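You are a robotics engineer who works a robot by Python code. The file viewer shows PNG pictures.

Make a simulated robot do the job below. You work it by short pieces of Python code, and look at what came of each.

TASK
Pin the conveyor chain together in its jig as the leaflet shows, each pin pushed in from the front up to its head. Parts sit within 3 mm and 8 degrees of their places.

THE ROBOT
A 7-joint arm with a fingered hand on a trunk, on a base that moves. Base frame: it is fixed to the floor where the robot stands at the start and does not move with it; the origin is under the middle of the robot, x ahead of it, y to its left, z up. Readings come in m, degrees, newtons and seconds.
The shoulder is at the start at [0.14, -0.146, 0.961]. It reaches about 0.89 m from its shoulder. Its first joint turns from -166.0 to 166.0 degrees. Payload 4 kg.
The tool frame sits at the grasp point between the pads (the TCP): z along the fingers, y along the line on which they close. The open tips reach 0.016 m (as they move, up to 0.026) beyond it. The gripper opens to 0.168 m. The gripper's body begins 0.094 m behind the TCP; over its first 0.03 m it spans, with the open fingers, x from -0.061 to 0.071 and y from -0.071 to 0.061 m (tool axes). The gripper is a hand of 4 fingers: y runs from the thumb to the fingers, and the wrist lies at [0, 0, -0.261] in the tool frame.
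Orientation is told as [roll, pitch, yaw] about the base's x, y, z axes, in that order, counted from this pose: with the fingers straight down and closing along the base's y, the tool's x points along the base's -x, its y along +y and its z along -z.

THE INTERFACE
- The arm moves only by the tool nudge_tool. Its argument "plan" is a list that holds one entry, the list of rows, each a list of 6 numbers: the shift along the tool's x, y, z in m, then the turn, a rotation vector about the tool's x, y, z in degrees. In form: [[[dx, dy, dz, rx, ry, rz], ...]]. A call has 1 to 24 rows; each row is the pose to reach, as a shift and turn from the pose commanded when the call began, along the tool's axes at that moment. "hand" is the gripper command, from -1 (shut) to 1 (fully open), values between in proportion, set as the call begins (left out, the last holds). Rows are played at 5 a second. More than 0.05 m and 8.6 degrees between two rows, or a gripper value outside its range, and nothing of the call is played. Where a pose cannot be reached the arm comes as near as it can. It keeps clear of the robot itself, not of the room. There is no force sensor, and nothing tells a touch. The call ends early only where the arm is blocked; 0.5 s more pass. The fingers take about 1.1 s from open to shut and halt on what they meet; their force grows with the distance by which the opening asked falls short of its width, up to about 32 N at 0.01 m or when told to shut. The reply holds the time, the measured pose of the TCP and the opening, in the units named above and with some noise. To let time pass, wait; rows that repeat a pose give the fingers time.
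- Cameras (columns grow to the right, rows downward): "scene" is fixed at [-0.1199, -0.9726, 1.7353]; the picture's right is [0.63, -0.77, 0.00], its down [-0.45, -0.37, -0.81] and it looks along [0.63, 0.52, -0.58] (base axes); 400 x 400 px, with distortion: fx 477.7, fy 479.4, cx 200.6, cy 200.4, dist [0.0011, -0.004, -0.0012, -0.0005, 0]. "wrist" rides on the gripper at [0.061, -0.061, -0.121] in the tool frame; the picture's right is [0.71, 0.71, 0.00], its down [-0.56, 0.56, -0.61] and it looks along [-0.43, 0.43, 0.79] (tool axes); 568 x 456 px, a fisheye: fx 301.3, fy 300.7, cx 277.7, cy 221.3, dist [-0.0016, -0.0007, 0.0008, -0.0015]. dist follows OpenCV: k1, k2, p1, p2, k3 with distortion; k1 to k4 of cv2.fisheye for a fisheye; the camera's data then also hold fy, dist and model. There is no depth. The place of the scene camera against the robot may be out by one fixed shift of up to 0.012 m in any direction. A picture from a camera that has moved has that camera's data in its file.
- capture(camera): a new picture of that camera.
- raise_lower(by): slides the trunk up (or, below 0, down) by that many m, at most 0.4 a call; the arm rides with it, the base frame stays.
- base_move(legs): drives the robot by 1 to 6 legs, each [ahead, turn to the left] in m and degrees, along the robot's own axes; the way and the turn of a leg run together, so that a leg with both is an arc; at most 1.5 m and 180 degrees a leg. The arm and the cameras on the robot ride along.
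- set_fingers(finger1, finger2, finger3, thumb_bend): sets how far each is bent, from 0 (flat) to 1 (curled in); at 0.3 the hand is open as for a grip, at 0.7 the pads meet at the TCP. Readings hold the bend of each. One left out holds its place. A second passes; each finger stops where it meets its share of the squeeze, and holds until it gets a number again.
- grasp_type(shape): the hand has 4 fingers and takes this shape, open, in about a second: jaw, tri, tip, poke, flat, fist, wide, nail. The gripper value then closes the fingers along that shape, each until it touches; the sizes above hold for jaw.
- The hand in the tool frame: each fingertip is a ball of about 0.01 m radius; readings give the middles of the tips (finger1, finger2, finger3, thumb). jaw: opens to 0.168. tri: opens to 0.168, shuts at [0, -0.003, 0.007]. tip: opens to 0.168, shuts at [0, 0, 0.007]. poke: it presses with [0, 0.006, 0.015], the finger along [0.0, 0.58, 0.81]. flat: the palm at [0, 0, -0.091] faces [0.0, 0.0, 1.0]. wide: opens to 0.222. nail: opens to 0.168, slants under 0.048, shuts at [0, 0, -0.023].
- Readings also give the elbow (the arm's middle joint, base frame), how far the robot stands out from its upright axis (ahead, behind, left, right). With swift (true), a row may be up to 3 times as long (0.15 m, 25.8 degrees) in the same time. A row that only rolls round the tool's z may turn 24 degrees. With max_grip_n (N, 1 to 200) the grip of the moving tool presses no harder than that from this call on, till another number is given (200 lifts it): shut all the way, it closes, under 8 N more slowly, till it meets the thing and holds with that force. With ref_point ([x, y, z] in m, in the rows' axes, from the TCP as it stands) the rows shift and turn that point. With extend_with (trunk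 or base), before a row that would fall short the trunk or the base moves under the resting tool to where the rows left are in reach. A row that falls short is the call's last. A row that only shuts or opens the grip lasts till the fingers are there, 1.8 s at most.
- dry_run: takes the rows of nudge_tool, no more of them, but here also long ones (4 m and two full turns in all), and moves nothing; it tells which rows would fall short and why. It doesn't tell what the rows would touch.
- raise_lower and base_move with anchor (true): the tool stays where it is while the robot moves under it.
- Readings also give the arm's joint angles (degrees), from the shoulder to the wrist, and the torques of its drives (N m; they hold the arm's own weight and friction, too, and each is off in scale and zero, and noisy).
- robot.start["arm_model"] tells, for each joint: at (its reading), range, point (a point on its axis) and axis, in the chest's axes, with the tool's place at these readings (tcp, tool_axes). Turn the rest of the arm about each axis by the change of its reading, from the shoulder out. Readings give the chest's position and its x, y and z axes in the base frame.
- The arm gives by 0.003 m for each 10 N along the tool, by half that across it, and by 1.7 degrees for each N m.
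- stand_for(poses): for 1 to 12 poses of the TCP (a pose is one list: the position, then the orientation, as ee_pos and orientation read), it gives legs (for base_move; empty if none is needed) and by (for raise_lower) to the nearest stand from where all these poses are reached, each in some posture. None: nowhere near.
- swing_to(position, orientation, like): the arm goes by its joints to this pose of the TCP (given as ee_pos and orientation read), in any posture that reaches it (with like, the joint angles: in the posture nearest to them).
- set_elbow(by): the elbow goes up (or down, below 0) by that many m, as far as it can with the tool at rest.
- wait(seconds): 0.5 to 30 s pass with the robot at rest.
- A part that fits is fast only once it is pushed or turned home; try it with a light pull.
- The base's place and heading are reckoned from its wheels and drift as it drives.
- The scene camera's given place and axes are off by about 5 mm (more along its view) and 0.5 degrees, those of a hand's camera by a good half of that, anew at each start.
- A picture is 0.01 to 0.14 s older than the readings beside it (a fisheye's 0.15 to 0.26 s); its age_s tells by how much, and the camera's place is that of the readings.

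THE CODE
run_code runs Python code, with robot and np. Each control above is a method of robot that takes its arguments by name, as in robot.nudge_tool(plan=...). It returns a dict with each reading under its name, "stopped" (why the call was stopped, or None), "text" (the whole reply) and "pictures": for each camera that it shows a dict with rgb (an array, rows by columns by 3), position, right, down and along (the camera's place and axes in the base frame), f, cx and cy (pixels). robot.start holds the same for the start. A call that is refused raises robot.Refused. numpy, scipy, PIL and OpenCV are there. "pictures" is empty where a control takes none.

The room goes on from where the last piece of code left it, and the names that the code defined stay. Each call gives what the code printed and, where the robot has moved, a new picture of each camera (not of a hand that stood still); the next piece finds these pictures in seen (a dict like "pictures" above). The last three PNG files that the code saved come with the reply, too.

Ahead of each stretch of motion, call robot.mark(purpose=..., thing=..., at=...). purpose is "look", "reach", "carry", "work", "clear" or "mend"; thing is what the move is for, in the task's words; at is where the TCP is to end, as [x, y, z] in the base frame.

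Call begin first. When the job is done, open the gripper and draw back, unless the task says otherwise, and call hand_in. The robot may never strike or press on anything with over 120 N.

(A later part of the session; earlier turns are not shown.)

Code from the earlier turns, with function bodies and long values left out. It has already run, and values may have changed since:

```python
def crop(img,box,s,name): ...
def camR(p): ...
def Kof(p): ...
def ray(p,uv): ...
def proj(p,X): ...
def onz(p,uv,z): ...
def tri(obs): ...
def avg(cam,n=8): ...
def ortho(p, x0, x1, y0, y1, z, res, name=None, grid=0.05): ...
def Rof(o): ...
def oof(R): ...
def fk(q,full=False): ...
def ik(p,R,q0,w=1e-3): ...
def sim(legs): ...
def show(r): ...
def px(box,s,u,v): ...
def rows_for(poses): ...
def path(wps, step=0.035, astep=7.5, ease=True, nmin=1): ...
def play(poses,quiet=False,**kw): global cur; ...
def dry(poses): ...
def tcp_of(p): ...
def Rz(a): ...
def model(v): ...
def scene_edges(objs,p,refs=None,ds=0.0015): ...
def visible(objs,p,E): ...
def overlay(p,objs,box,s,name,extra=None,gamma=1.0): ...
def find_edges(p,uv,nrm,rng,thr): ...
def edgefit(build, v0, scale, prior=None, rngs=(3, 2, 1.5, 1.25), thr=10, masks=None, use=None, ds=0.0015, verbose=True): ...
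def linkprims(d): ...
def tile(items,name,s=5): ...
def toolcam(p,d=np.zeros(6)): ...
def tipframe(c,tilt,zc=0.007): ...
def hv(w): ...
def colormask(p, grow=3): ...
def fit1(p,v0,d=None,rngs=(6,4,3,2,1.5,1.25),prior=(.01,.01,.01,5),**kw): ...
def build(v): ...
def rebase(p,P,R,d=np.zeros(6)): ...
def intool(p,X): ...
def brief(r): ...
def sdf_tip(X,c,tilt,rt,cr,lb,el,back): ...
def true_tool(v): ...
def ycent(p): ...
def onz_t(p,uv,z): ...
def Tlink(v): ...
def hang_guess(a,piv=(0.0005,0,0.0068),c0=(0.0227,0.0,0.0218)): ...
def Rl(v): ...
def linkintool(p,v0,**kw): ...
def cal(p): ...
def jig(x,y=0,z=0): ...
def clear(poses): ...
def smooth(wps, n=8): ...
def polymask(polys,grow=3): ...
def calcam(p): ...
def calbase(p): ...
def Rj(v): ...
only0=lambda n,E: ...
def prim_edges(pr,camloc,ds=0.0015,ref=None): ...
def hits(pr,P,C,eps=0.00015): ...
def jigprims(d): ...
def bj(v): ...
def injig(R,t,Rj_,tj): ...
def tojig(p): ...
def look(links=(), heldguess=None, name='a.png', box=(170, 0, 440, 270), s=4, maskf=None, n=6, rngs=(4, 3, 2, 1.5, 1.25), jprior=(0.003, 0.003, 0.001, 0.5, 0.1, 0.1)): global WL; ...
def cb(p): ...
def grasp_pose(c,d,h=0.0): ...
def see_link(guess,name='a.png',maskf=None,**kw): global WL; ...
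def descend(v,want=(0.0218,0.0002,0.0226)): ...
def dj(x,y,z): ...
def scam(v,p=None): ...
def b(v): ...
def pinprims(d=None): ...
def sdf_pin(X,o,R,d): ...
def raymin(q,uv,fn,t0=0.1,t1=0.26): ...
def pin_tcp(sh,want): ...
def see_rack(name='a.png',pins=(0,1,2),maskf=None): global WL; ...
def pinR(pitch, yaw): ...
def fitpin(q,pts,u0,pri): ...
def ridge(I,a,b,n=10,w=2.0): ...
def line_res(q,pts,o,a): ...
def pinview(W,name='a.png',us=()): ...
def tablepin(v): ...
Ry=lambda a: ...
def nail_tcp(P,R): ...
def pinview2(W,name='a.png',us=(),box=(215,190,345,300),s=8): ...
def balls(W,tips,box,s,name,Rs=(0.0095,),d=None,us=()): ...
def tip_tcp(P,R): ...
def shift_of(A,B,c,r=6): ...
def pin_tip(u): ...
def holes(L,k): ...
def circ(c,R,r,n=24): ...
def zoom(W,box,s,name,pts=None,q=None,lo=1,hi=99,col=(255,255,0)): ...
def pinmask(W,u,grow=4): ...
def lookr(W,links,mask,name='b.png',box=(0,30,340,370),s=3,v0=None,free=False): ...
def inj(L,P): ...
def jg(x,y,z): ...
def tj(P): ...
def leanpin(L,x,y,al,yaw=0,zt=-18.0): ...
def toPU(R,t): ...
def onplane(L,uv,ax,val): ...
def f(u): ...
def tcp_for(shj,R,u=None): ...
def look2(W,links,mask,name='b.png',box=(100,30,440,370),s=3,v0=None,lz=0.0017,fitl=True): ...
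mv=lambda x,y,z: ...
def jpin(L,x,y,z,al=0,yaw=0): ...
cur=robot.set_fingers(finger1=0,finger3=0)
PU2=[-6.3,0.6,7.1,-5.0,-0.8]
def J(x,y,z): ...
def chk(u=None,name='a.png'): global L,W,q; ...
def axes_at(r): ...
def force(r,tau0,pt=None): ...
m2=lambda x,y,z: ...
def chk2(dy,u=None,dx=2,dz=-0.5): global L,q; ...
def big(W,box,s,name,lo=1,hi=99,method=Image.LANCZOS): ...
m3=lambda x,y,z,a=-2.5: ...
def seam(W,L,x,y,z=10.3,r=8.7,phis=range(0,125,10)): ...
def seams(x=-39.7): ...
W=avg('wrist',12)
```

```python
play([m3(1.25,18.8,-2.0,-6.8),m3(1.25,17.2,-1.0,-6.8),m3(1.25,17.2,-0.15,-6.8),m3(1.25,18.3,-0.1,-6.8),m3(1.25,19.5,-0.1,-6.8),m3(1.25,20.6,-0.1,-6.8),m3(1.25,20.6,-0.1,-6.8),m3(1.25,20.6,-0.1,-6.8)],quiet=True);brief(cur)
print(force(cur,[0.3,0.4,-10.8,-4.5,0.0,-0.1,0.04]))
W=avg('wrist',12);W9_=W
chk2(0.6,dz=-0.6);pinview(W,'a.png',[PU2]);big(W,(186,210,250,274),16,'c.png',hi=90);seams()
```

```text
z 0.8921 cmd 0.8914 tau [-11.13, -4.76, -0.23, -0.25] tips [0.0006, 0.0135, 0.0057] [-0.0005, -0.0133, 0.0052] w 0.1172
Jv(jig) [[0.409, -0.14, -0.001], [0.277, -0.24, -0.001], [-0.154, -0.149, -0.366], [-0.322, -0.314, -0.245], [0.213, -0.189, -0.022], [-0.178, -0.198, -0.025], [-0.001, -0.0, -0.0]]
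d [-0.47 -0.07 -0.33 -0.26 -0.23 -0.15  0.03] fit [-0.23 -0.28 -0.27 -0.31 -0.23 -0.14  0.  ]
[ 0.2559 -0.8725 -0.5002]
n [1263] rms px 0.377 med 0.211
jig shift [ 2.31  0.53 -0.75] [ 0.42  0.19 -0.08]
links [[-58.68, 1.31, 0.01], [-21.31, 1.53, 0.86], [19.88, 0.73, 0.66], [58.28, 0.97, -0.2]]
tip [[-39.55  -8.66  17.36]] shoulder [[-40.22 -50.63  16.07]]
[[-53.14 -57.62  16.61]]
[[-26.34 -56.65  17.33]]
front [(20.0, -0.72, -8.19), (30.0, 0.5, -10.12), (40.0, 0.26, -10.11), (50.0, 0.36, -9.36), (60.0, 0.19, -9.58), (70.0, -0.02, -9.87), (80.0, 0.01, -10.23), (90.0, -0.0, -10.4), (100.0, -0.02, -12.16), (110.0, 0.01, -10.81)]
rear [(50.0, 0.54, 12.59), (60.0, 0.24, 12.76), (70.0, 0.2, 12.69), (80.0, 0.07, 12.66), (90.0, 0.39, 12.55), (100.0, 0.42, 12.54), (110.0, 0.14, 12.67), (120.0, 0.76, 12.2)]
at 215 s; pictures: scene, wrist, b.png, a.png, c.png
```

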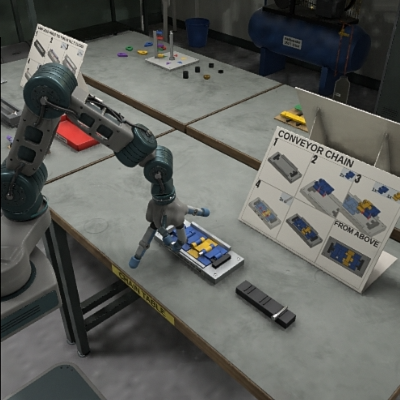

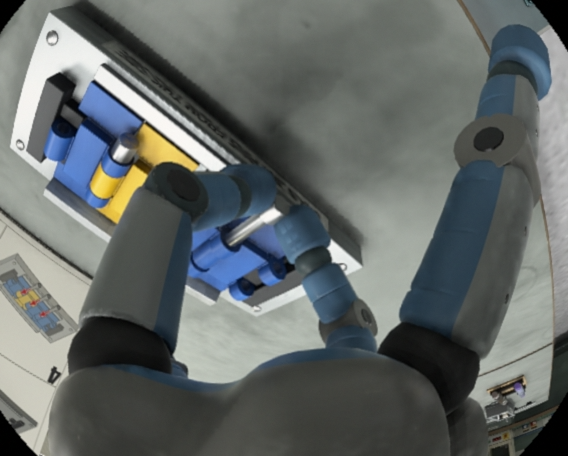

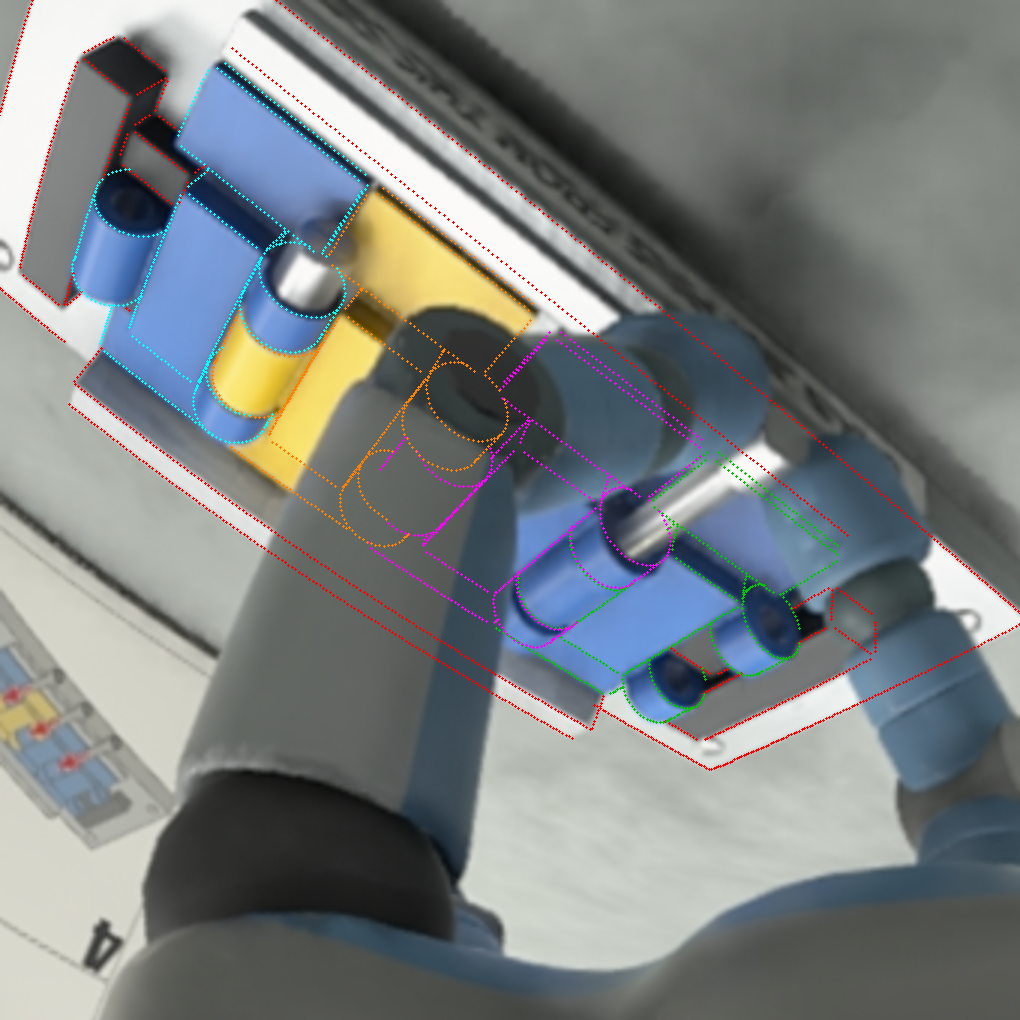

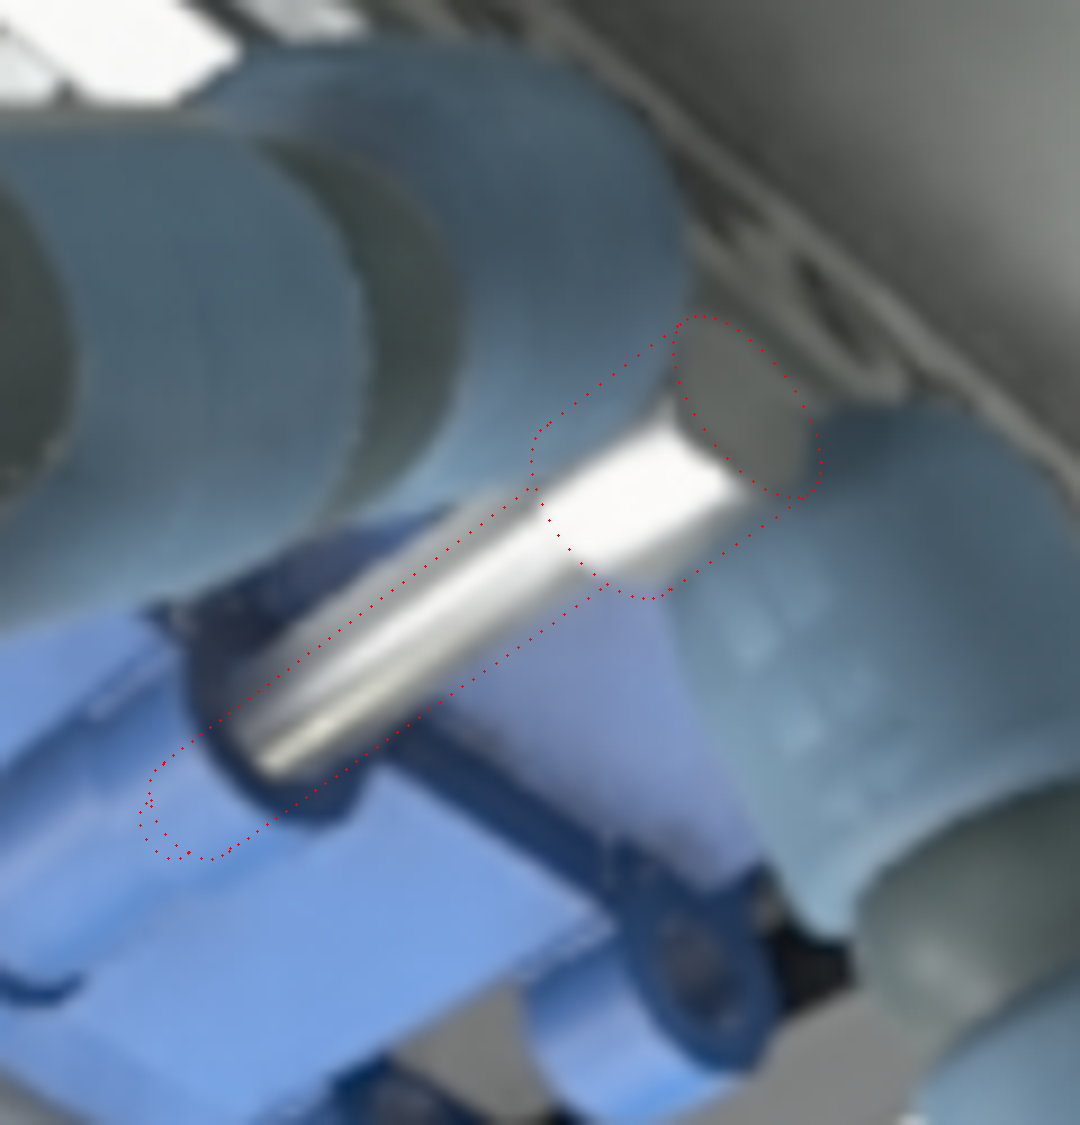

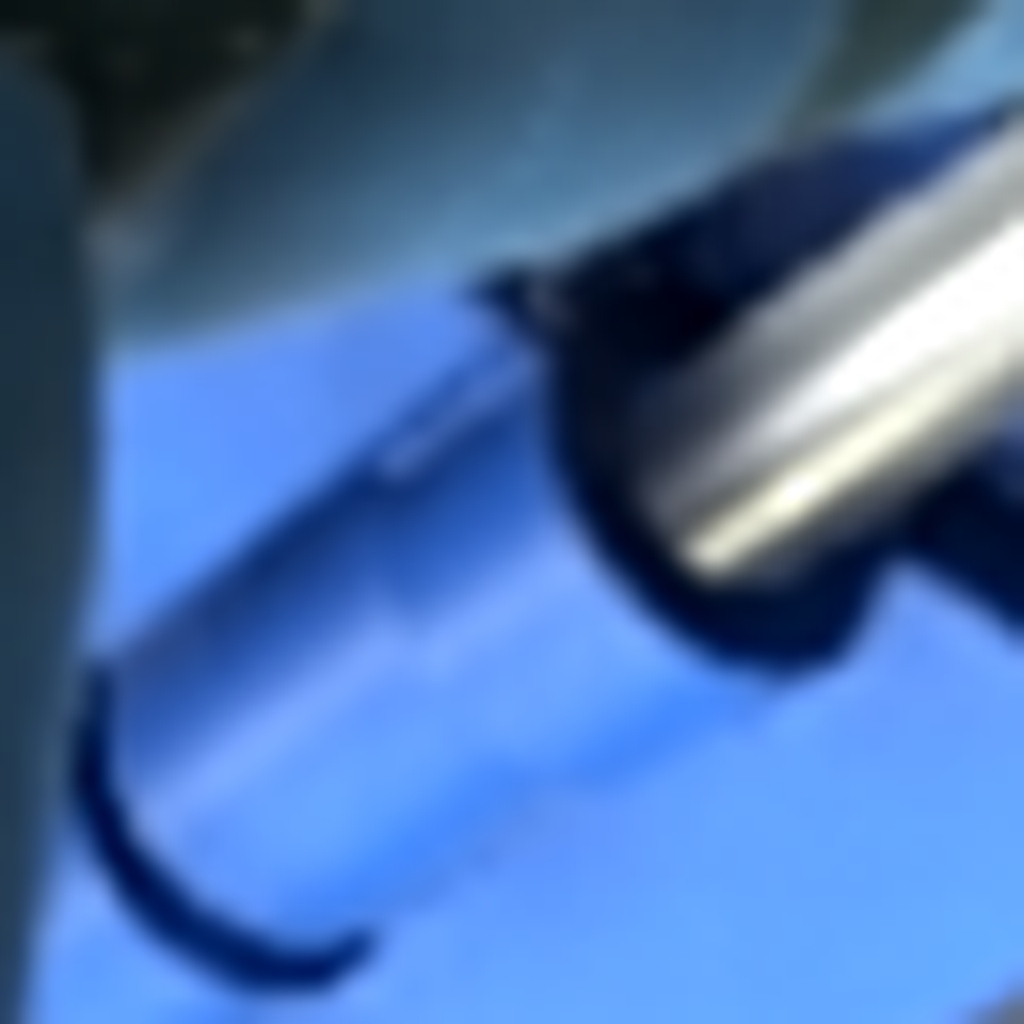

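```python
robot.mark(purpose='work',thing='pin',at=[float(x) for x in mv(1.25,25,-0.1)[0]])
play([m3(1.25,20.4,-0.1,-6.1),m3(1.25,21.4,-0.1,-5.9),m3(1.25,22.6,-0.1,-5.8),m3(1.25,22.6,-0.1,-5.8),m3(1.25,22.6,-0.1,-5.8)],quiet=True);brief(cur)
print(force(cur,[0.3,0.4,-10.9,-4.5,0.0,-0.1,0.04]))
W=avg('wrist',12);W10_=W
chk2(0.6,dz=-0.6);pinview(W,'a.png',[PU2]);big(W,(186,210,250,274),16,'c.png',hi=90);seams()
```

```text
z 0.894 cmd 0.8914 tau [-11.53, -5.62, -0.62, -0.66] tips [0.0006, 0.0135, 0.0057] [-0.0005, -0.0133, 0.0052] w 0.1172
Jv(jig) [[0.411, -0.141, -0.001], [0.278, -0.24, -0.001], [-0.152, -0.151, -0.367], [-0.317, -0.318, -0.245], [0.213, -0.186, -0.02], [-0.177, -0.2, -0.023], [-0.001, -0.0, -0.0]]
d [-0.86 -0.76 -0.63 -1.12 -0.62 -0.56  0.04] fit [-0.52 -0.79 -0.7  -1.05 -0.62 -0.57  0.  ]
[ 0.2605 -2.9695 -0.7855]
n [1233] rms px 0.407 med 0.223
jig shift [ 2.4   0.89 -1.6 ] [0.47 0.23 0.17]
links [[-61.07, 5.32, -2.97], [-22.59, 5.23, 0.03], [19.86, 0.75, 0.47], [58.27, 0.94, -0.15]]
tip [[-39.64  -7.16  17.3 ]] shoulder [[-40.36 -49.15  16.57]]
[[-53.28 -56.11  17.19]]
[[-26.48 -55.16  17.9 ]]
front [(20.0, -0.05, -11.63), (30.0, -1.35, -12.6), (40.0, 0.0, -10.42), (50.0, 0.12, -9.81), (60.0, -0.04, -8.11), (70.0, -0.31, nan), (80.0, -0.73, nan), (90.0, -1.95, nan), (100.0, -2.64, nan), (110.0, -2.17, -12.57)]
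rear [(50.0, -0.66, nan), (60.0, -0.09, 10.08), (70.0, -0.05, 10.41), (80.0, 0.0, 11.78), (90.0, -0.08, nan), (100.0, -0.07, nan), (110.0, -0.04, nan), (120.0, -0.04, nan)]
at 216 s; pictures: scene, wrist, b.png, a.png, c.png
```

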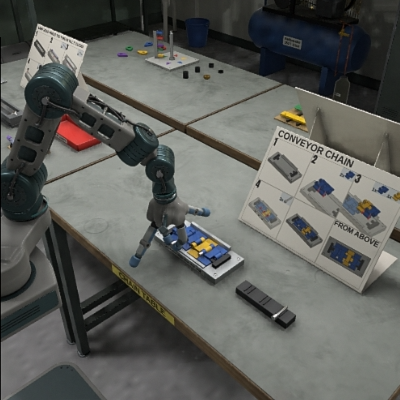

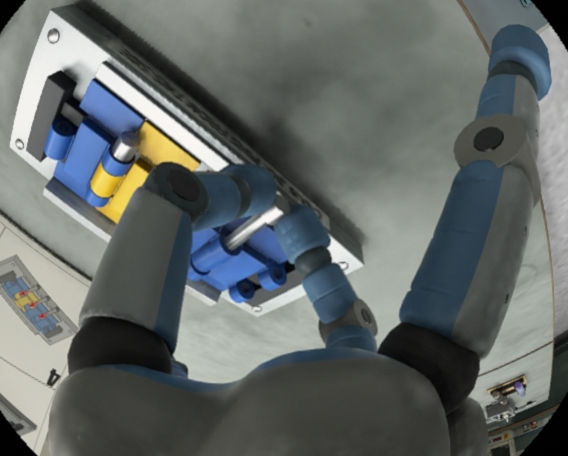

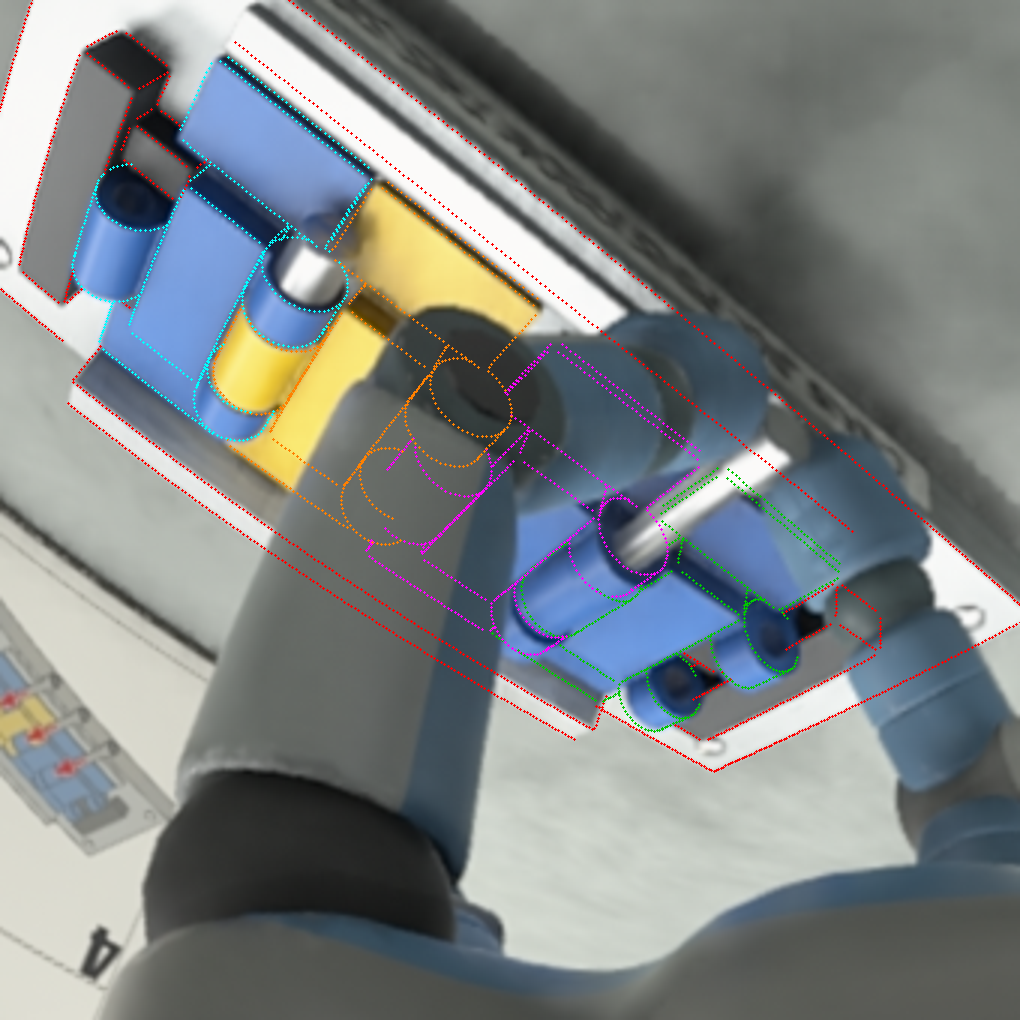

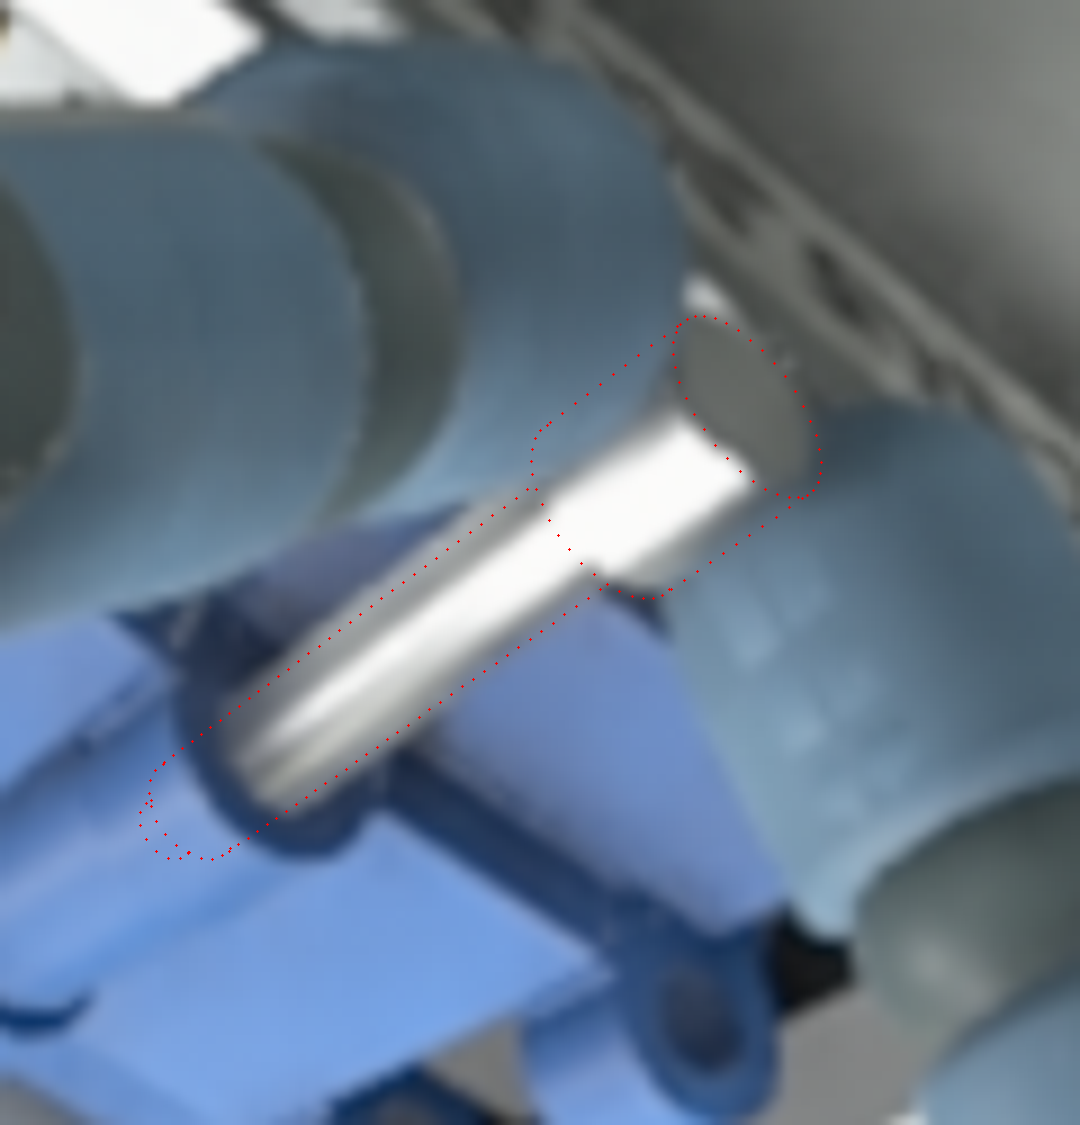

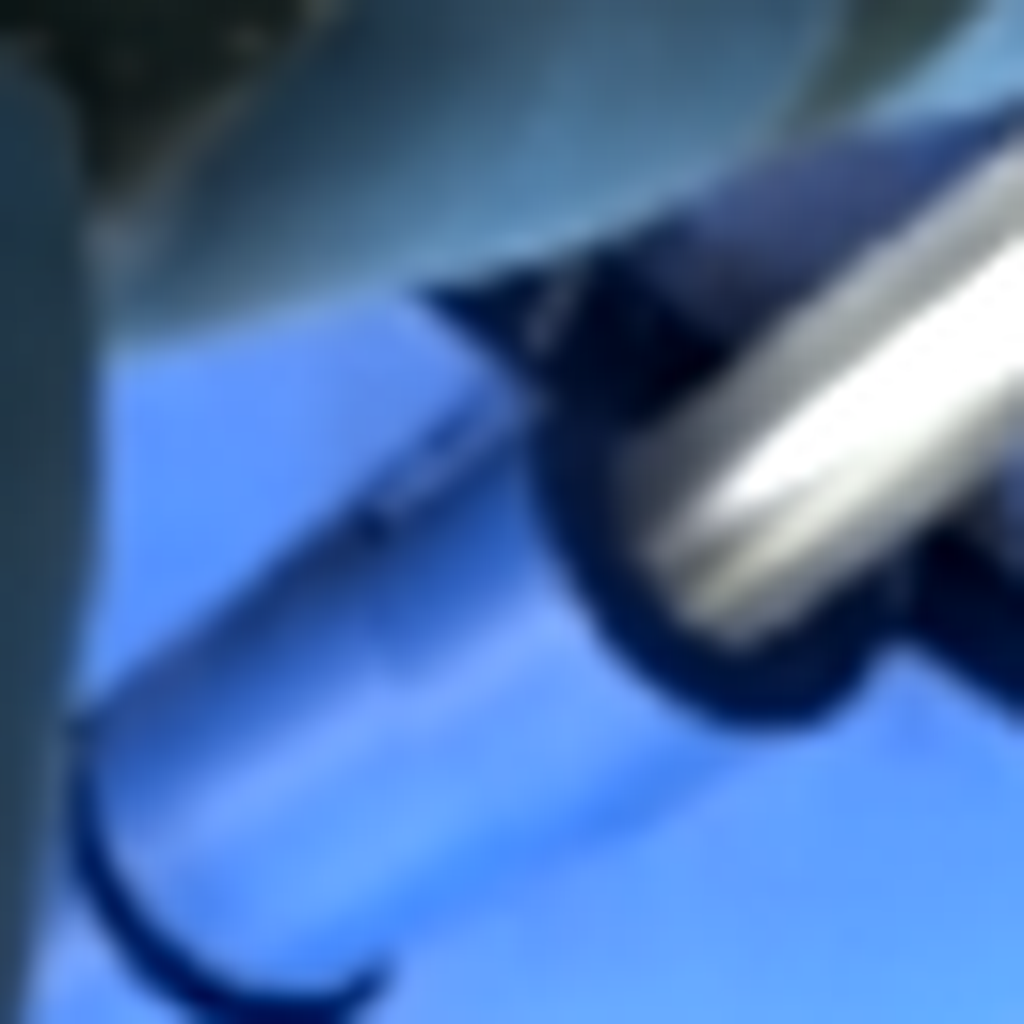

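```python
robot.mark(purpose='mend',thing='pin',at=[float(x) for x in mv(1.3,19.2,0.5)[0]])
play([m3(1.3,20.6,0,-5),m3(1.3,19.2,0.2,-3),m3(1.3,19.0,0.45,-1),m3(1.3,19.0,0.5,0.5),m3(1.3,19.0,0.5,0.5),m3(1.3,19.0,0.5,0.5)],quiet=True);brief(cur)
print(force(cur,[0.3,0.4,-11.2,-4.7,0.0,0,0.04]))
W=avg('wrist',12);W11_=W
chk2(-0.1,dz=-0.8);pinview(W,'a.png',[PU2]);big(W,(186,220,250,284),16,'c.png',hi=90);seams()
```

```text
z 0.8943 cmd 0.892 tau [-11.43, -4.52, 0.12, -0.01] tips [0.0006, 0.0135, 0.0057] [-0.0005, -0.0133, 0.0052] w 0.1172
Jv(jig) [[0.408, -0.14, -0.001], [0.273, -0.237, -0.001], [-0.139, -0.161, -0.363], [-0.288, -0.336, -0.23], [0.198, -0.172, 0.001], [-0.175, -0.202, -0.001], [0.0, -0.0, 0.0]]
d [-0.67  0.17 -0.23  0.18  0.12 -0.01  0.02] fit [ 0.16  0.15 -0.03  0.    0.11  0.02  0.  ]
[-0.268   0.3333 -0.1349]
n [1256] rms px 0.362 med 0.202
jig shift [ 2.17 -0.12 -1.85] [0.4  0.27 0.07]
links [[-58.28, 0.88, 0.46], [-20.81, 0.24, 0.71], [19.83, 0.59, 0.8], [58.24, 0.94, -0.1]]
tip [[-39.34 -10.7   12.8 ]] shoulder [[-40.03 -52.5   16.75]]
[[-52.95 -59.37  18.14]]
[[-26.15 -58.32  18.75]]
front [(20.0, 1.57, -9.61), (30.0, 1.09, -9.35), (40.0, 0.99, -9.36), (50.0, 1.24, -9.37), (60.0, 0.91, -9.28), (70.0, 0.74, -9.31), (80.0, 0.4, -9.19), (90.0, 0.18, -9.03), (100.0, 0.02, -8.73), (110.0, -0.11, nan)]
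rear [(50.0, -0.31, 11.86), (60.0, 0.65, 11.59), (70.0, 0.71, 11.6), (80.0, 0.83, 11.52), (90.0, 1.14, 11.45), (100.0, 0.92, 11.47), (110.0, 1.15, 11.3), (120.0, 1.11, 11.2)]
at 217 s; pictures: scene, wrist, b.png, a.png, c.png
```

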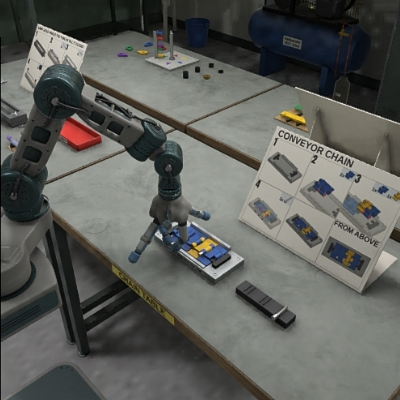

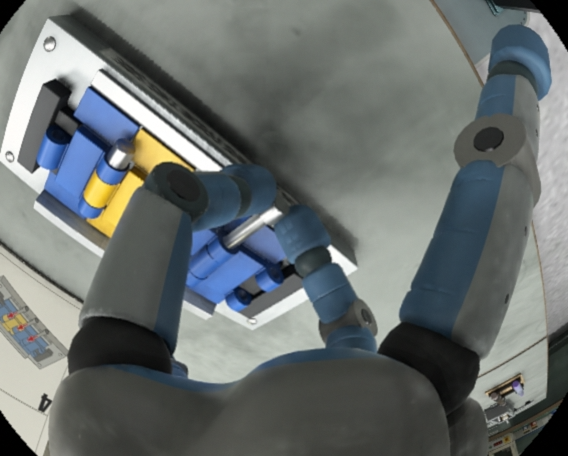

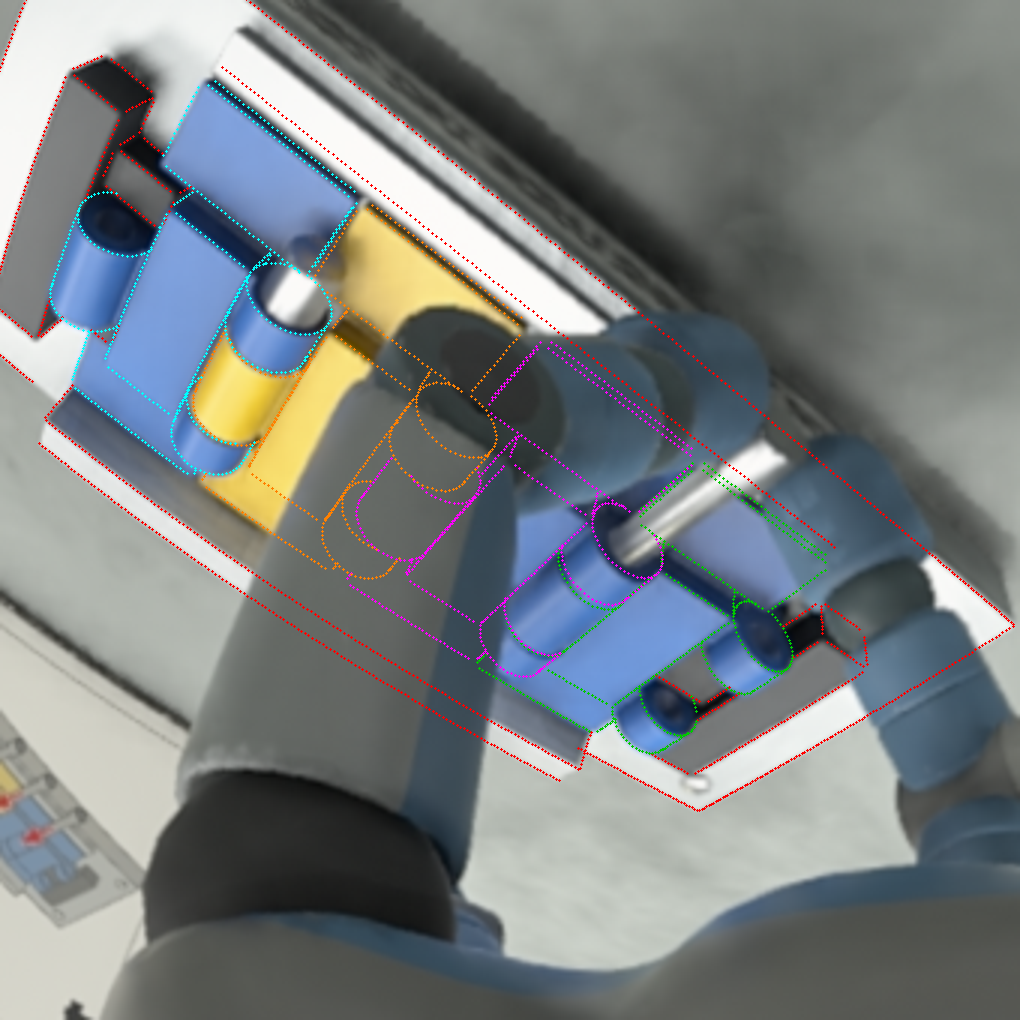

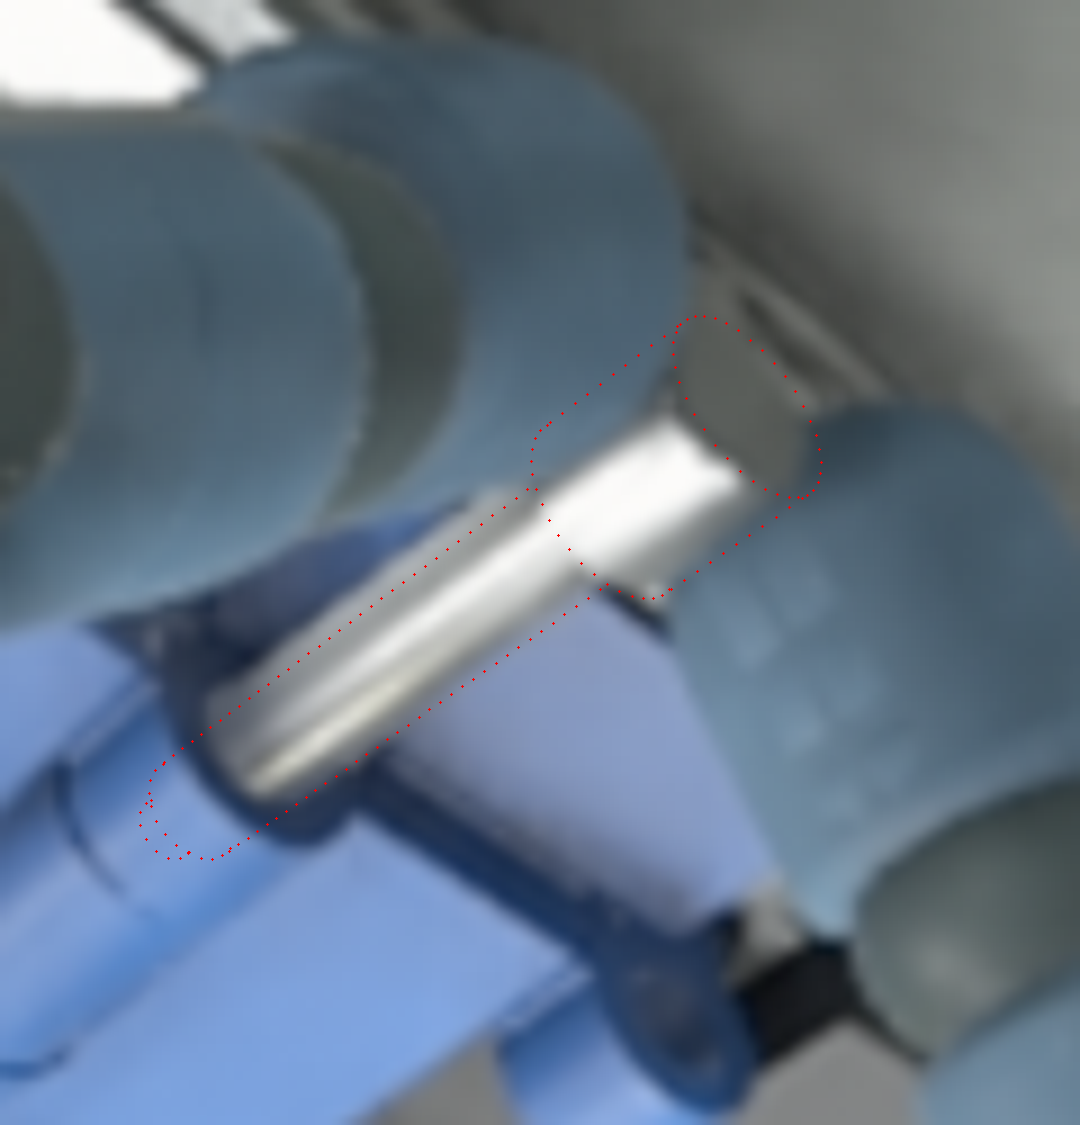

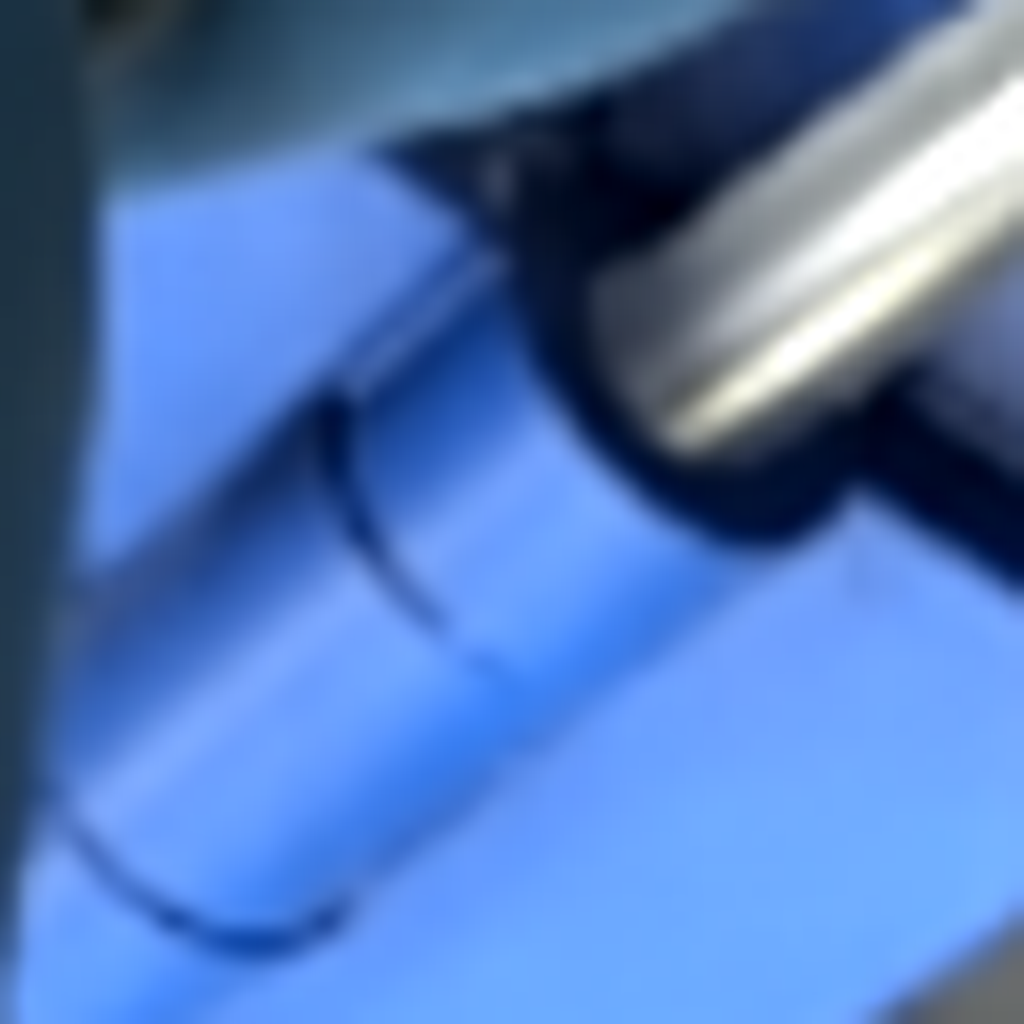

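```python
robot.mark(purpose='work',thing='pin',at=[float(x) for x in mv(2.3,25,0.4)[0]])
play([m3(2.3,19.0,0.4,0.5),m3(2.3,19.6,0.4,0.5),m3(2.3,20.6,0.4,0.5),m3(2.3,21.6,0.4,0.5),m3(2.3,22.6,0.4,0.5),m3(2.3,22.6,0.4,0.5),m3(2.3,22.6,0.4,0.5)],quiet=True);brief(cur)
print(force(cur,[0.3,0.4,-11.2,-4.7,0.0,0,0.04]))
W=avg('wrist',12);W12_=W
chk2(0.5,dz=-1);pinview(W,'a.png',[PU2]);big(W,(186,215,250,279),16,'c.png',hi=90);seams(-39.2)
```

```text
z 0.8933 cmd 0.8919 tau [-11.92, -4.91, 0.02, -0.11] tips [0.0006, 0.0135, 0.0057] [-0.0005, -0.0133, 0.0052] w 0.1172
Jv(jig) [[0.412, -0.141, -0.001], [0.277, -0.238, -0.001], [-0.138, -0.162, -0.366], [-0.286, -0.336, -0.232], [0.199, -0.171, 0.001], [-0.174, -0.203, -0.001], [0.0, -0.0, 0.0]]
d [-0.3  -0.03 -0.72 -0.21  0.02 -0.11  0.05] fit [ 0.07  0.02 -0.5  -0.41  0.02 -0.08  0.  ]
[-0.2358 -0.1915 -1.1906]
n [1264] rms px 0.359 med 0.186
jig shift [ 2.28  0.23 -2.03] [0.39 0.28 0.06]
links [[-58.3, 0.95, 0.48], [-20.59, 2.69, 0.33], [19.84, 0.61, 0.72], [58.24, 0.88, -0.06]]
tip [[-38.46  -7.45  12.87]] shoulder [[-39.14 -49.26  16.82]]
[[-52.06 -56.12  18.21]]
[[-25.26 -55.07  18.82]]
front [(20.0, -0.09, -8.73), (30.0, 0.04, -11.61), (40.0, 0.1, -10.53), (50.0, 0.16, -9.95), (60.0, 0.12, -9.45), (70.0, 0.02, -9.36), (80.0, 0.12, -9.79), (90.0, 0.07, -9.38), (100.0, -0.06, nan), (110.0, -0.05, -11.81)]
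rear [(50.0, 1.54, 11.98), (60.0, 1.57, 12.03), (70.0, 1.54, 12.01), (80.0, 1.48, 12.06), (90.0, 1.49, 11.98), (100.0, 1.55, 11.95), (110.0, 1.43, 12.01), (120.0, 0.84, 12.2)]
at 219 s; pictures: scene, wrist, b.png, a.png, c.png
```

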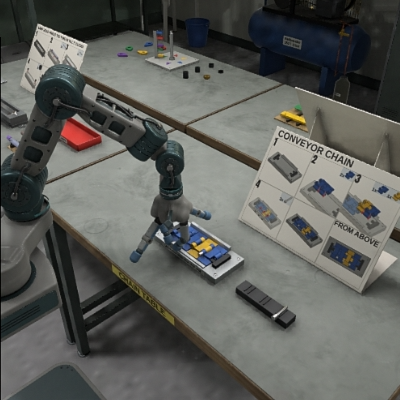

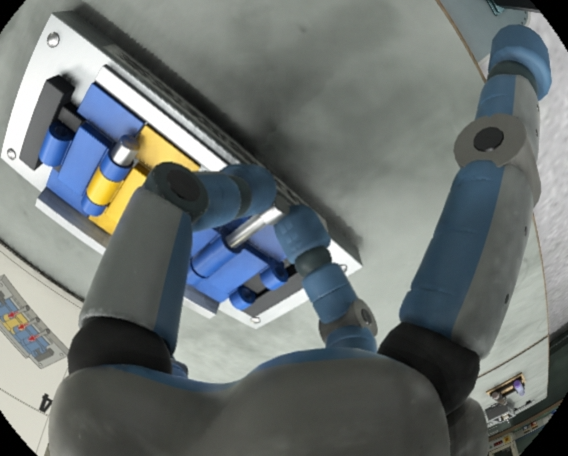

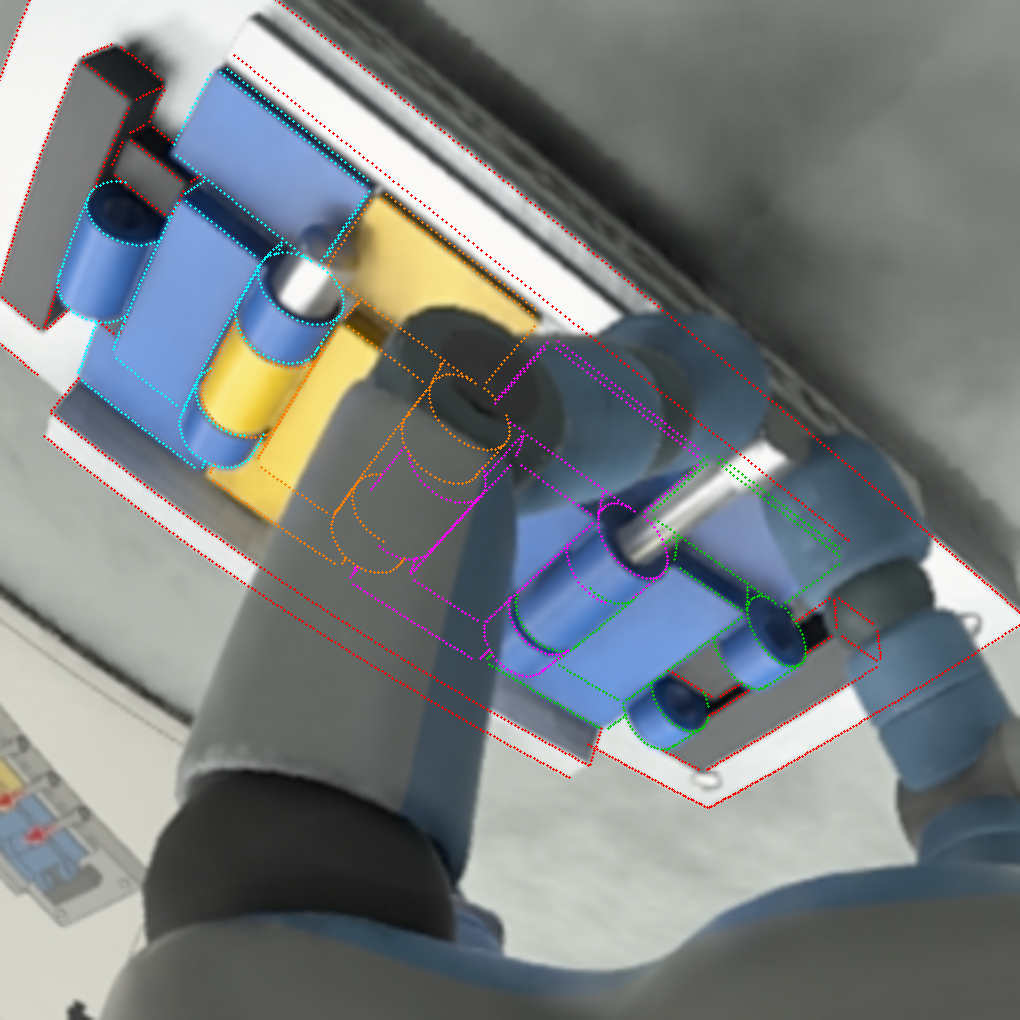

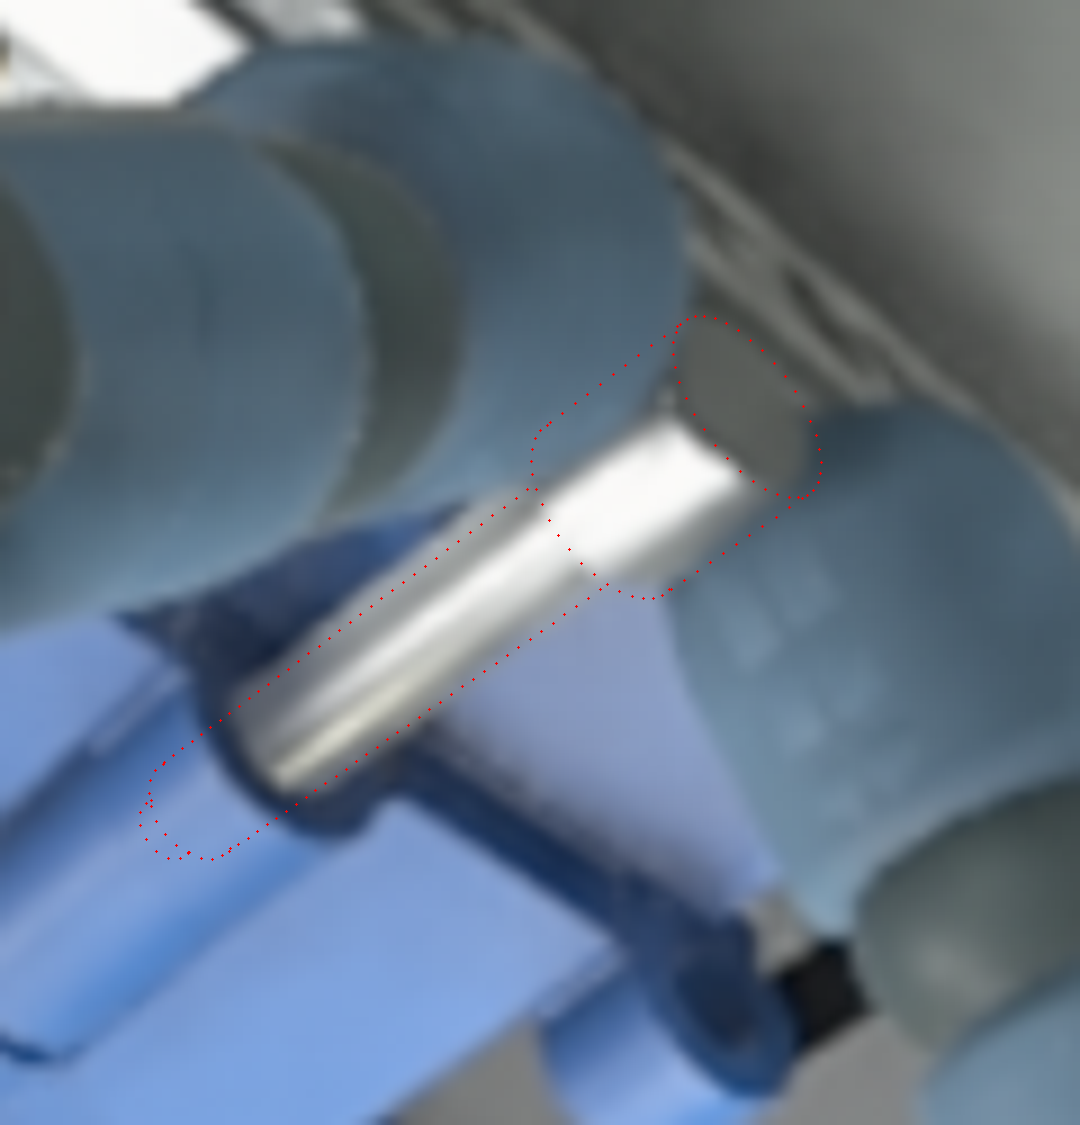

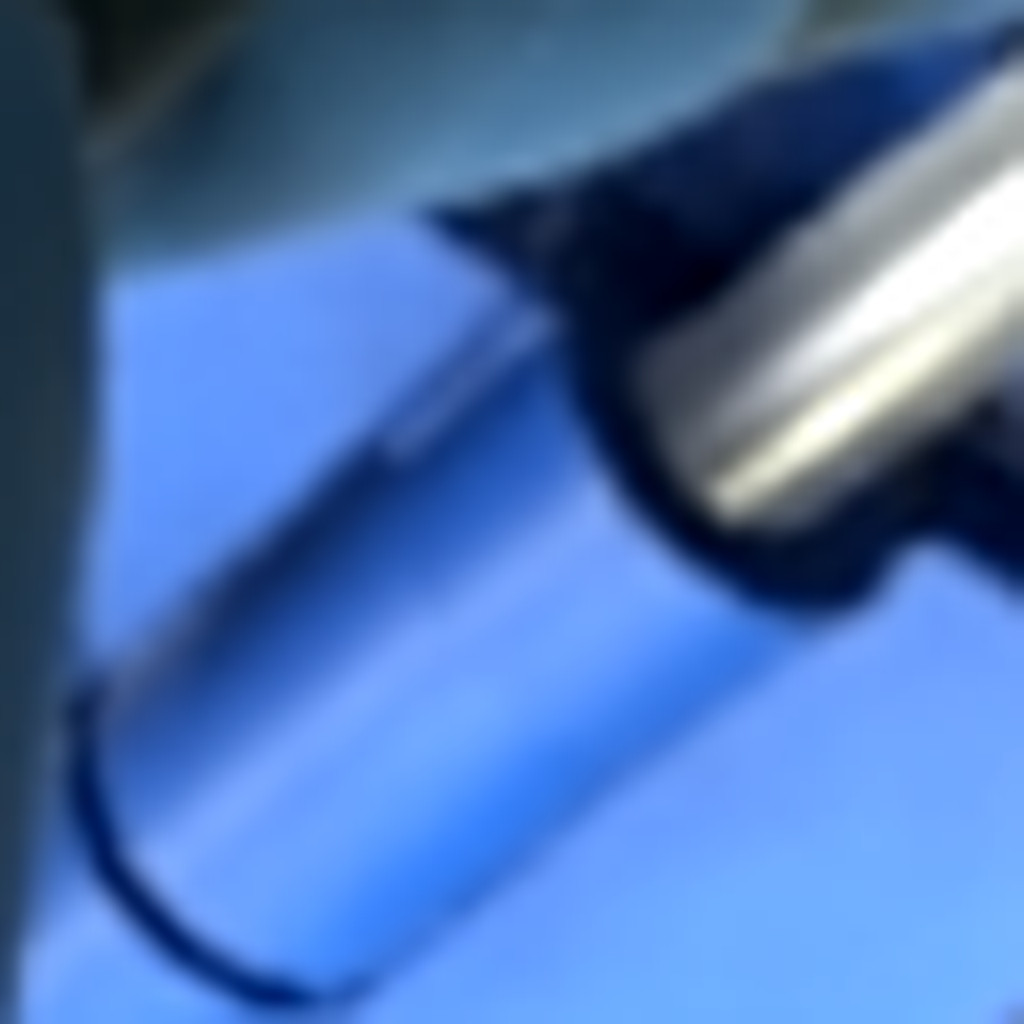

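```python
play([m3(2.3,24,0.1,0.2),m3(2.4,25.3,-0.2,0),m3(3.2,25.3,-0.2,0),m3(4.0,25.3,-0.2,0),m3(4.0,25.3,-0.2,0),m3(4.0,25.3,-0.2,0)],quiet=True);brief(cur)
print(force(cur,[0.3,0.4,-11.6,-4.8,0.0,0,0.04]))
W=avg('wrist',12);W13_=W
linksP=[(-0.0573,0.0009,0),(-0.0195,0.002,0),(0.0199,0.0007,0.5),(0.0583,0.0009,0)]
chk2(0.3,dz=-1.5);pinview(W,'a.png',[PU2]);big(W,(186,212,250,276),16,'c.png',hi=90)
```

```text
z 0.8929 cmd 0.8913 tau [-11.94, -4.95, 0.15, -0.07] tips [0.0006, 0.0135, 0.0057] [-0.0005, -0.0133, 0.0052] w 0.1172
Jv(jig) [[0.415, -0.143, -0.001], [0.279, -0.238, -0.001], [-0.141, -0.162, -0.367], [-0.288, -0.335, -0.231], [0.199, -0.17, -0.002], [-0.174, -0.204, -0.001], [0.0, -0.0, -0.0]]
d [-0.25 -0.02 -0.34 -0.15  0.15 -0.07  0.05] fit [ 0.26  0.2  -0.26 -0.22  0.14 -0.06  0.  ]
[-0.5484  0.1959 -0.5729]
n [1278] rms px 0.369 med 0.199
jig shift [ 2.74  0.06 -0.77] [ 0.38 -0.12 -0.06]
links [[-57.26, 0.69, 1.0], [-19.49, 2.76, 1.55], [19.84, 0.68, 0.48], [58.2, 0.92, -0.08]]
tip [[-37.13  -4.46  11.69]] shoulder [[-37.77 -46.29  15.4 ]]
[[-50.68 -53.17  16.84]]
[[-23.87 -52.11  17.28]]
at 220 s; pictures: scene, wrist, b.png, a.png, c.png
```

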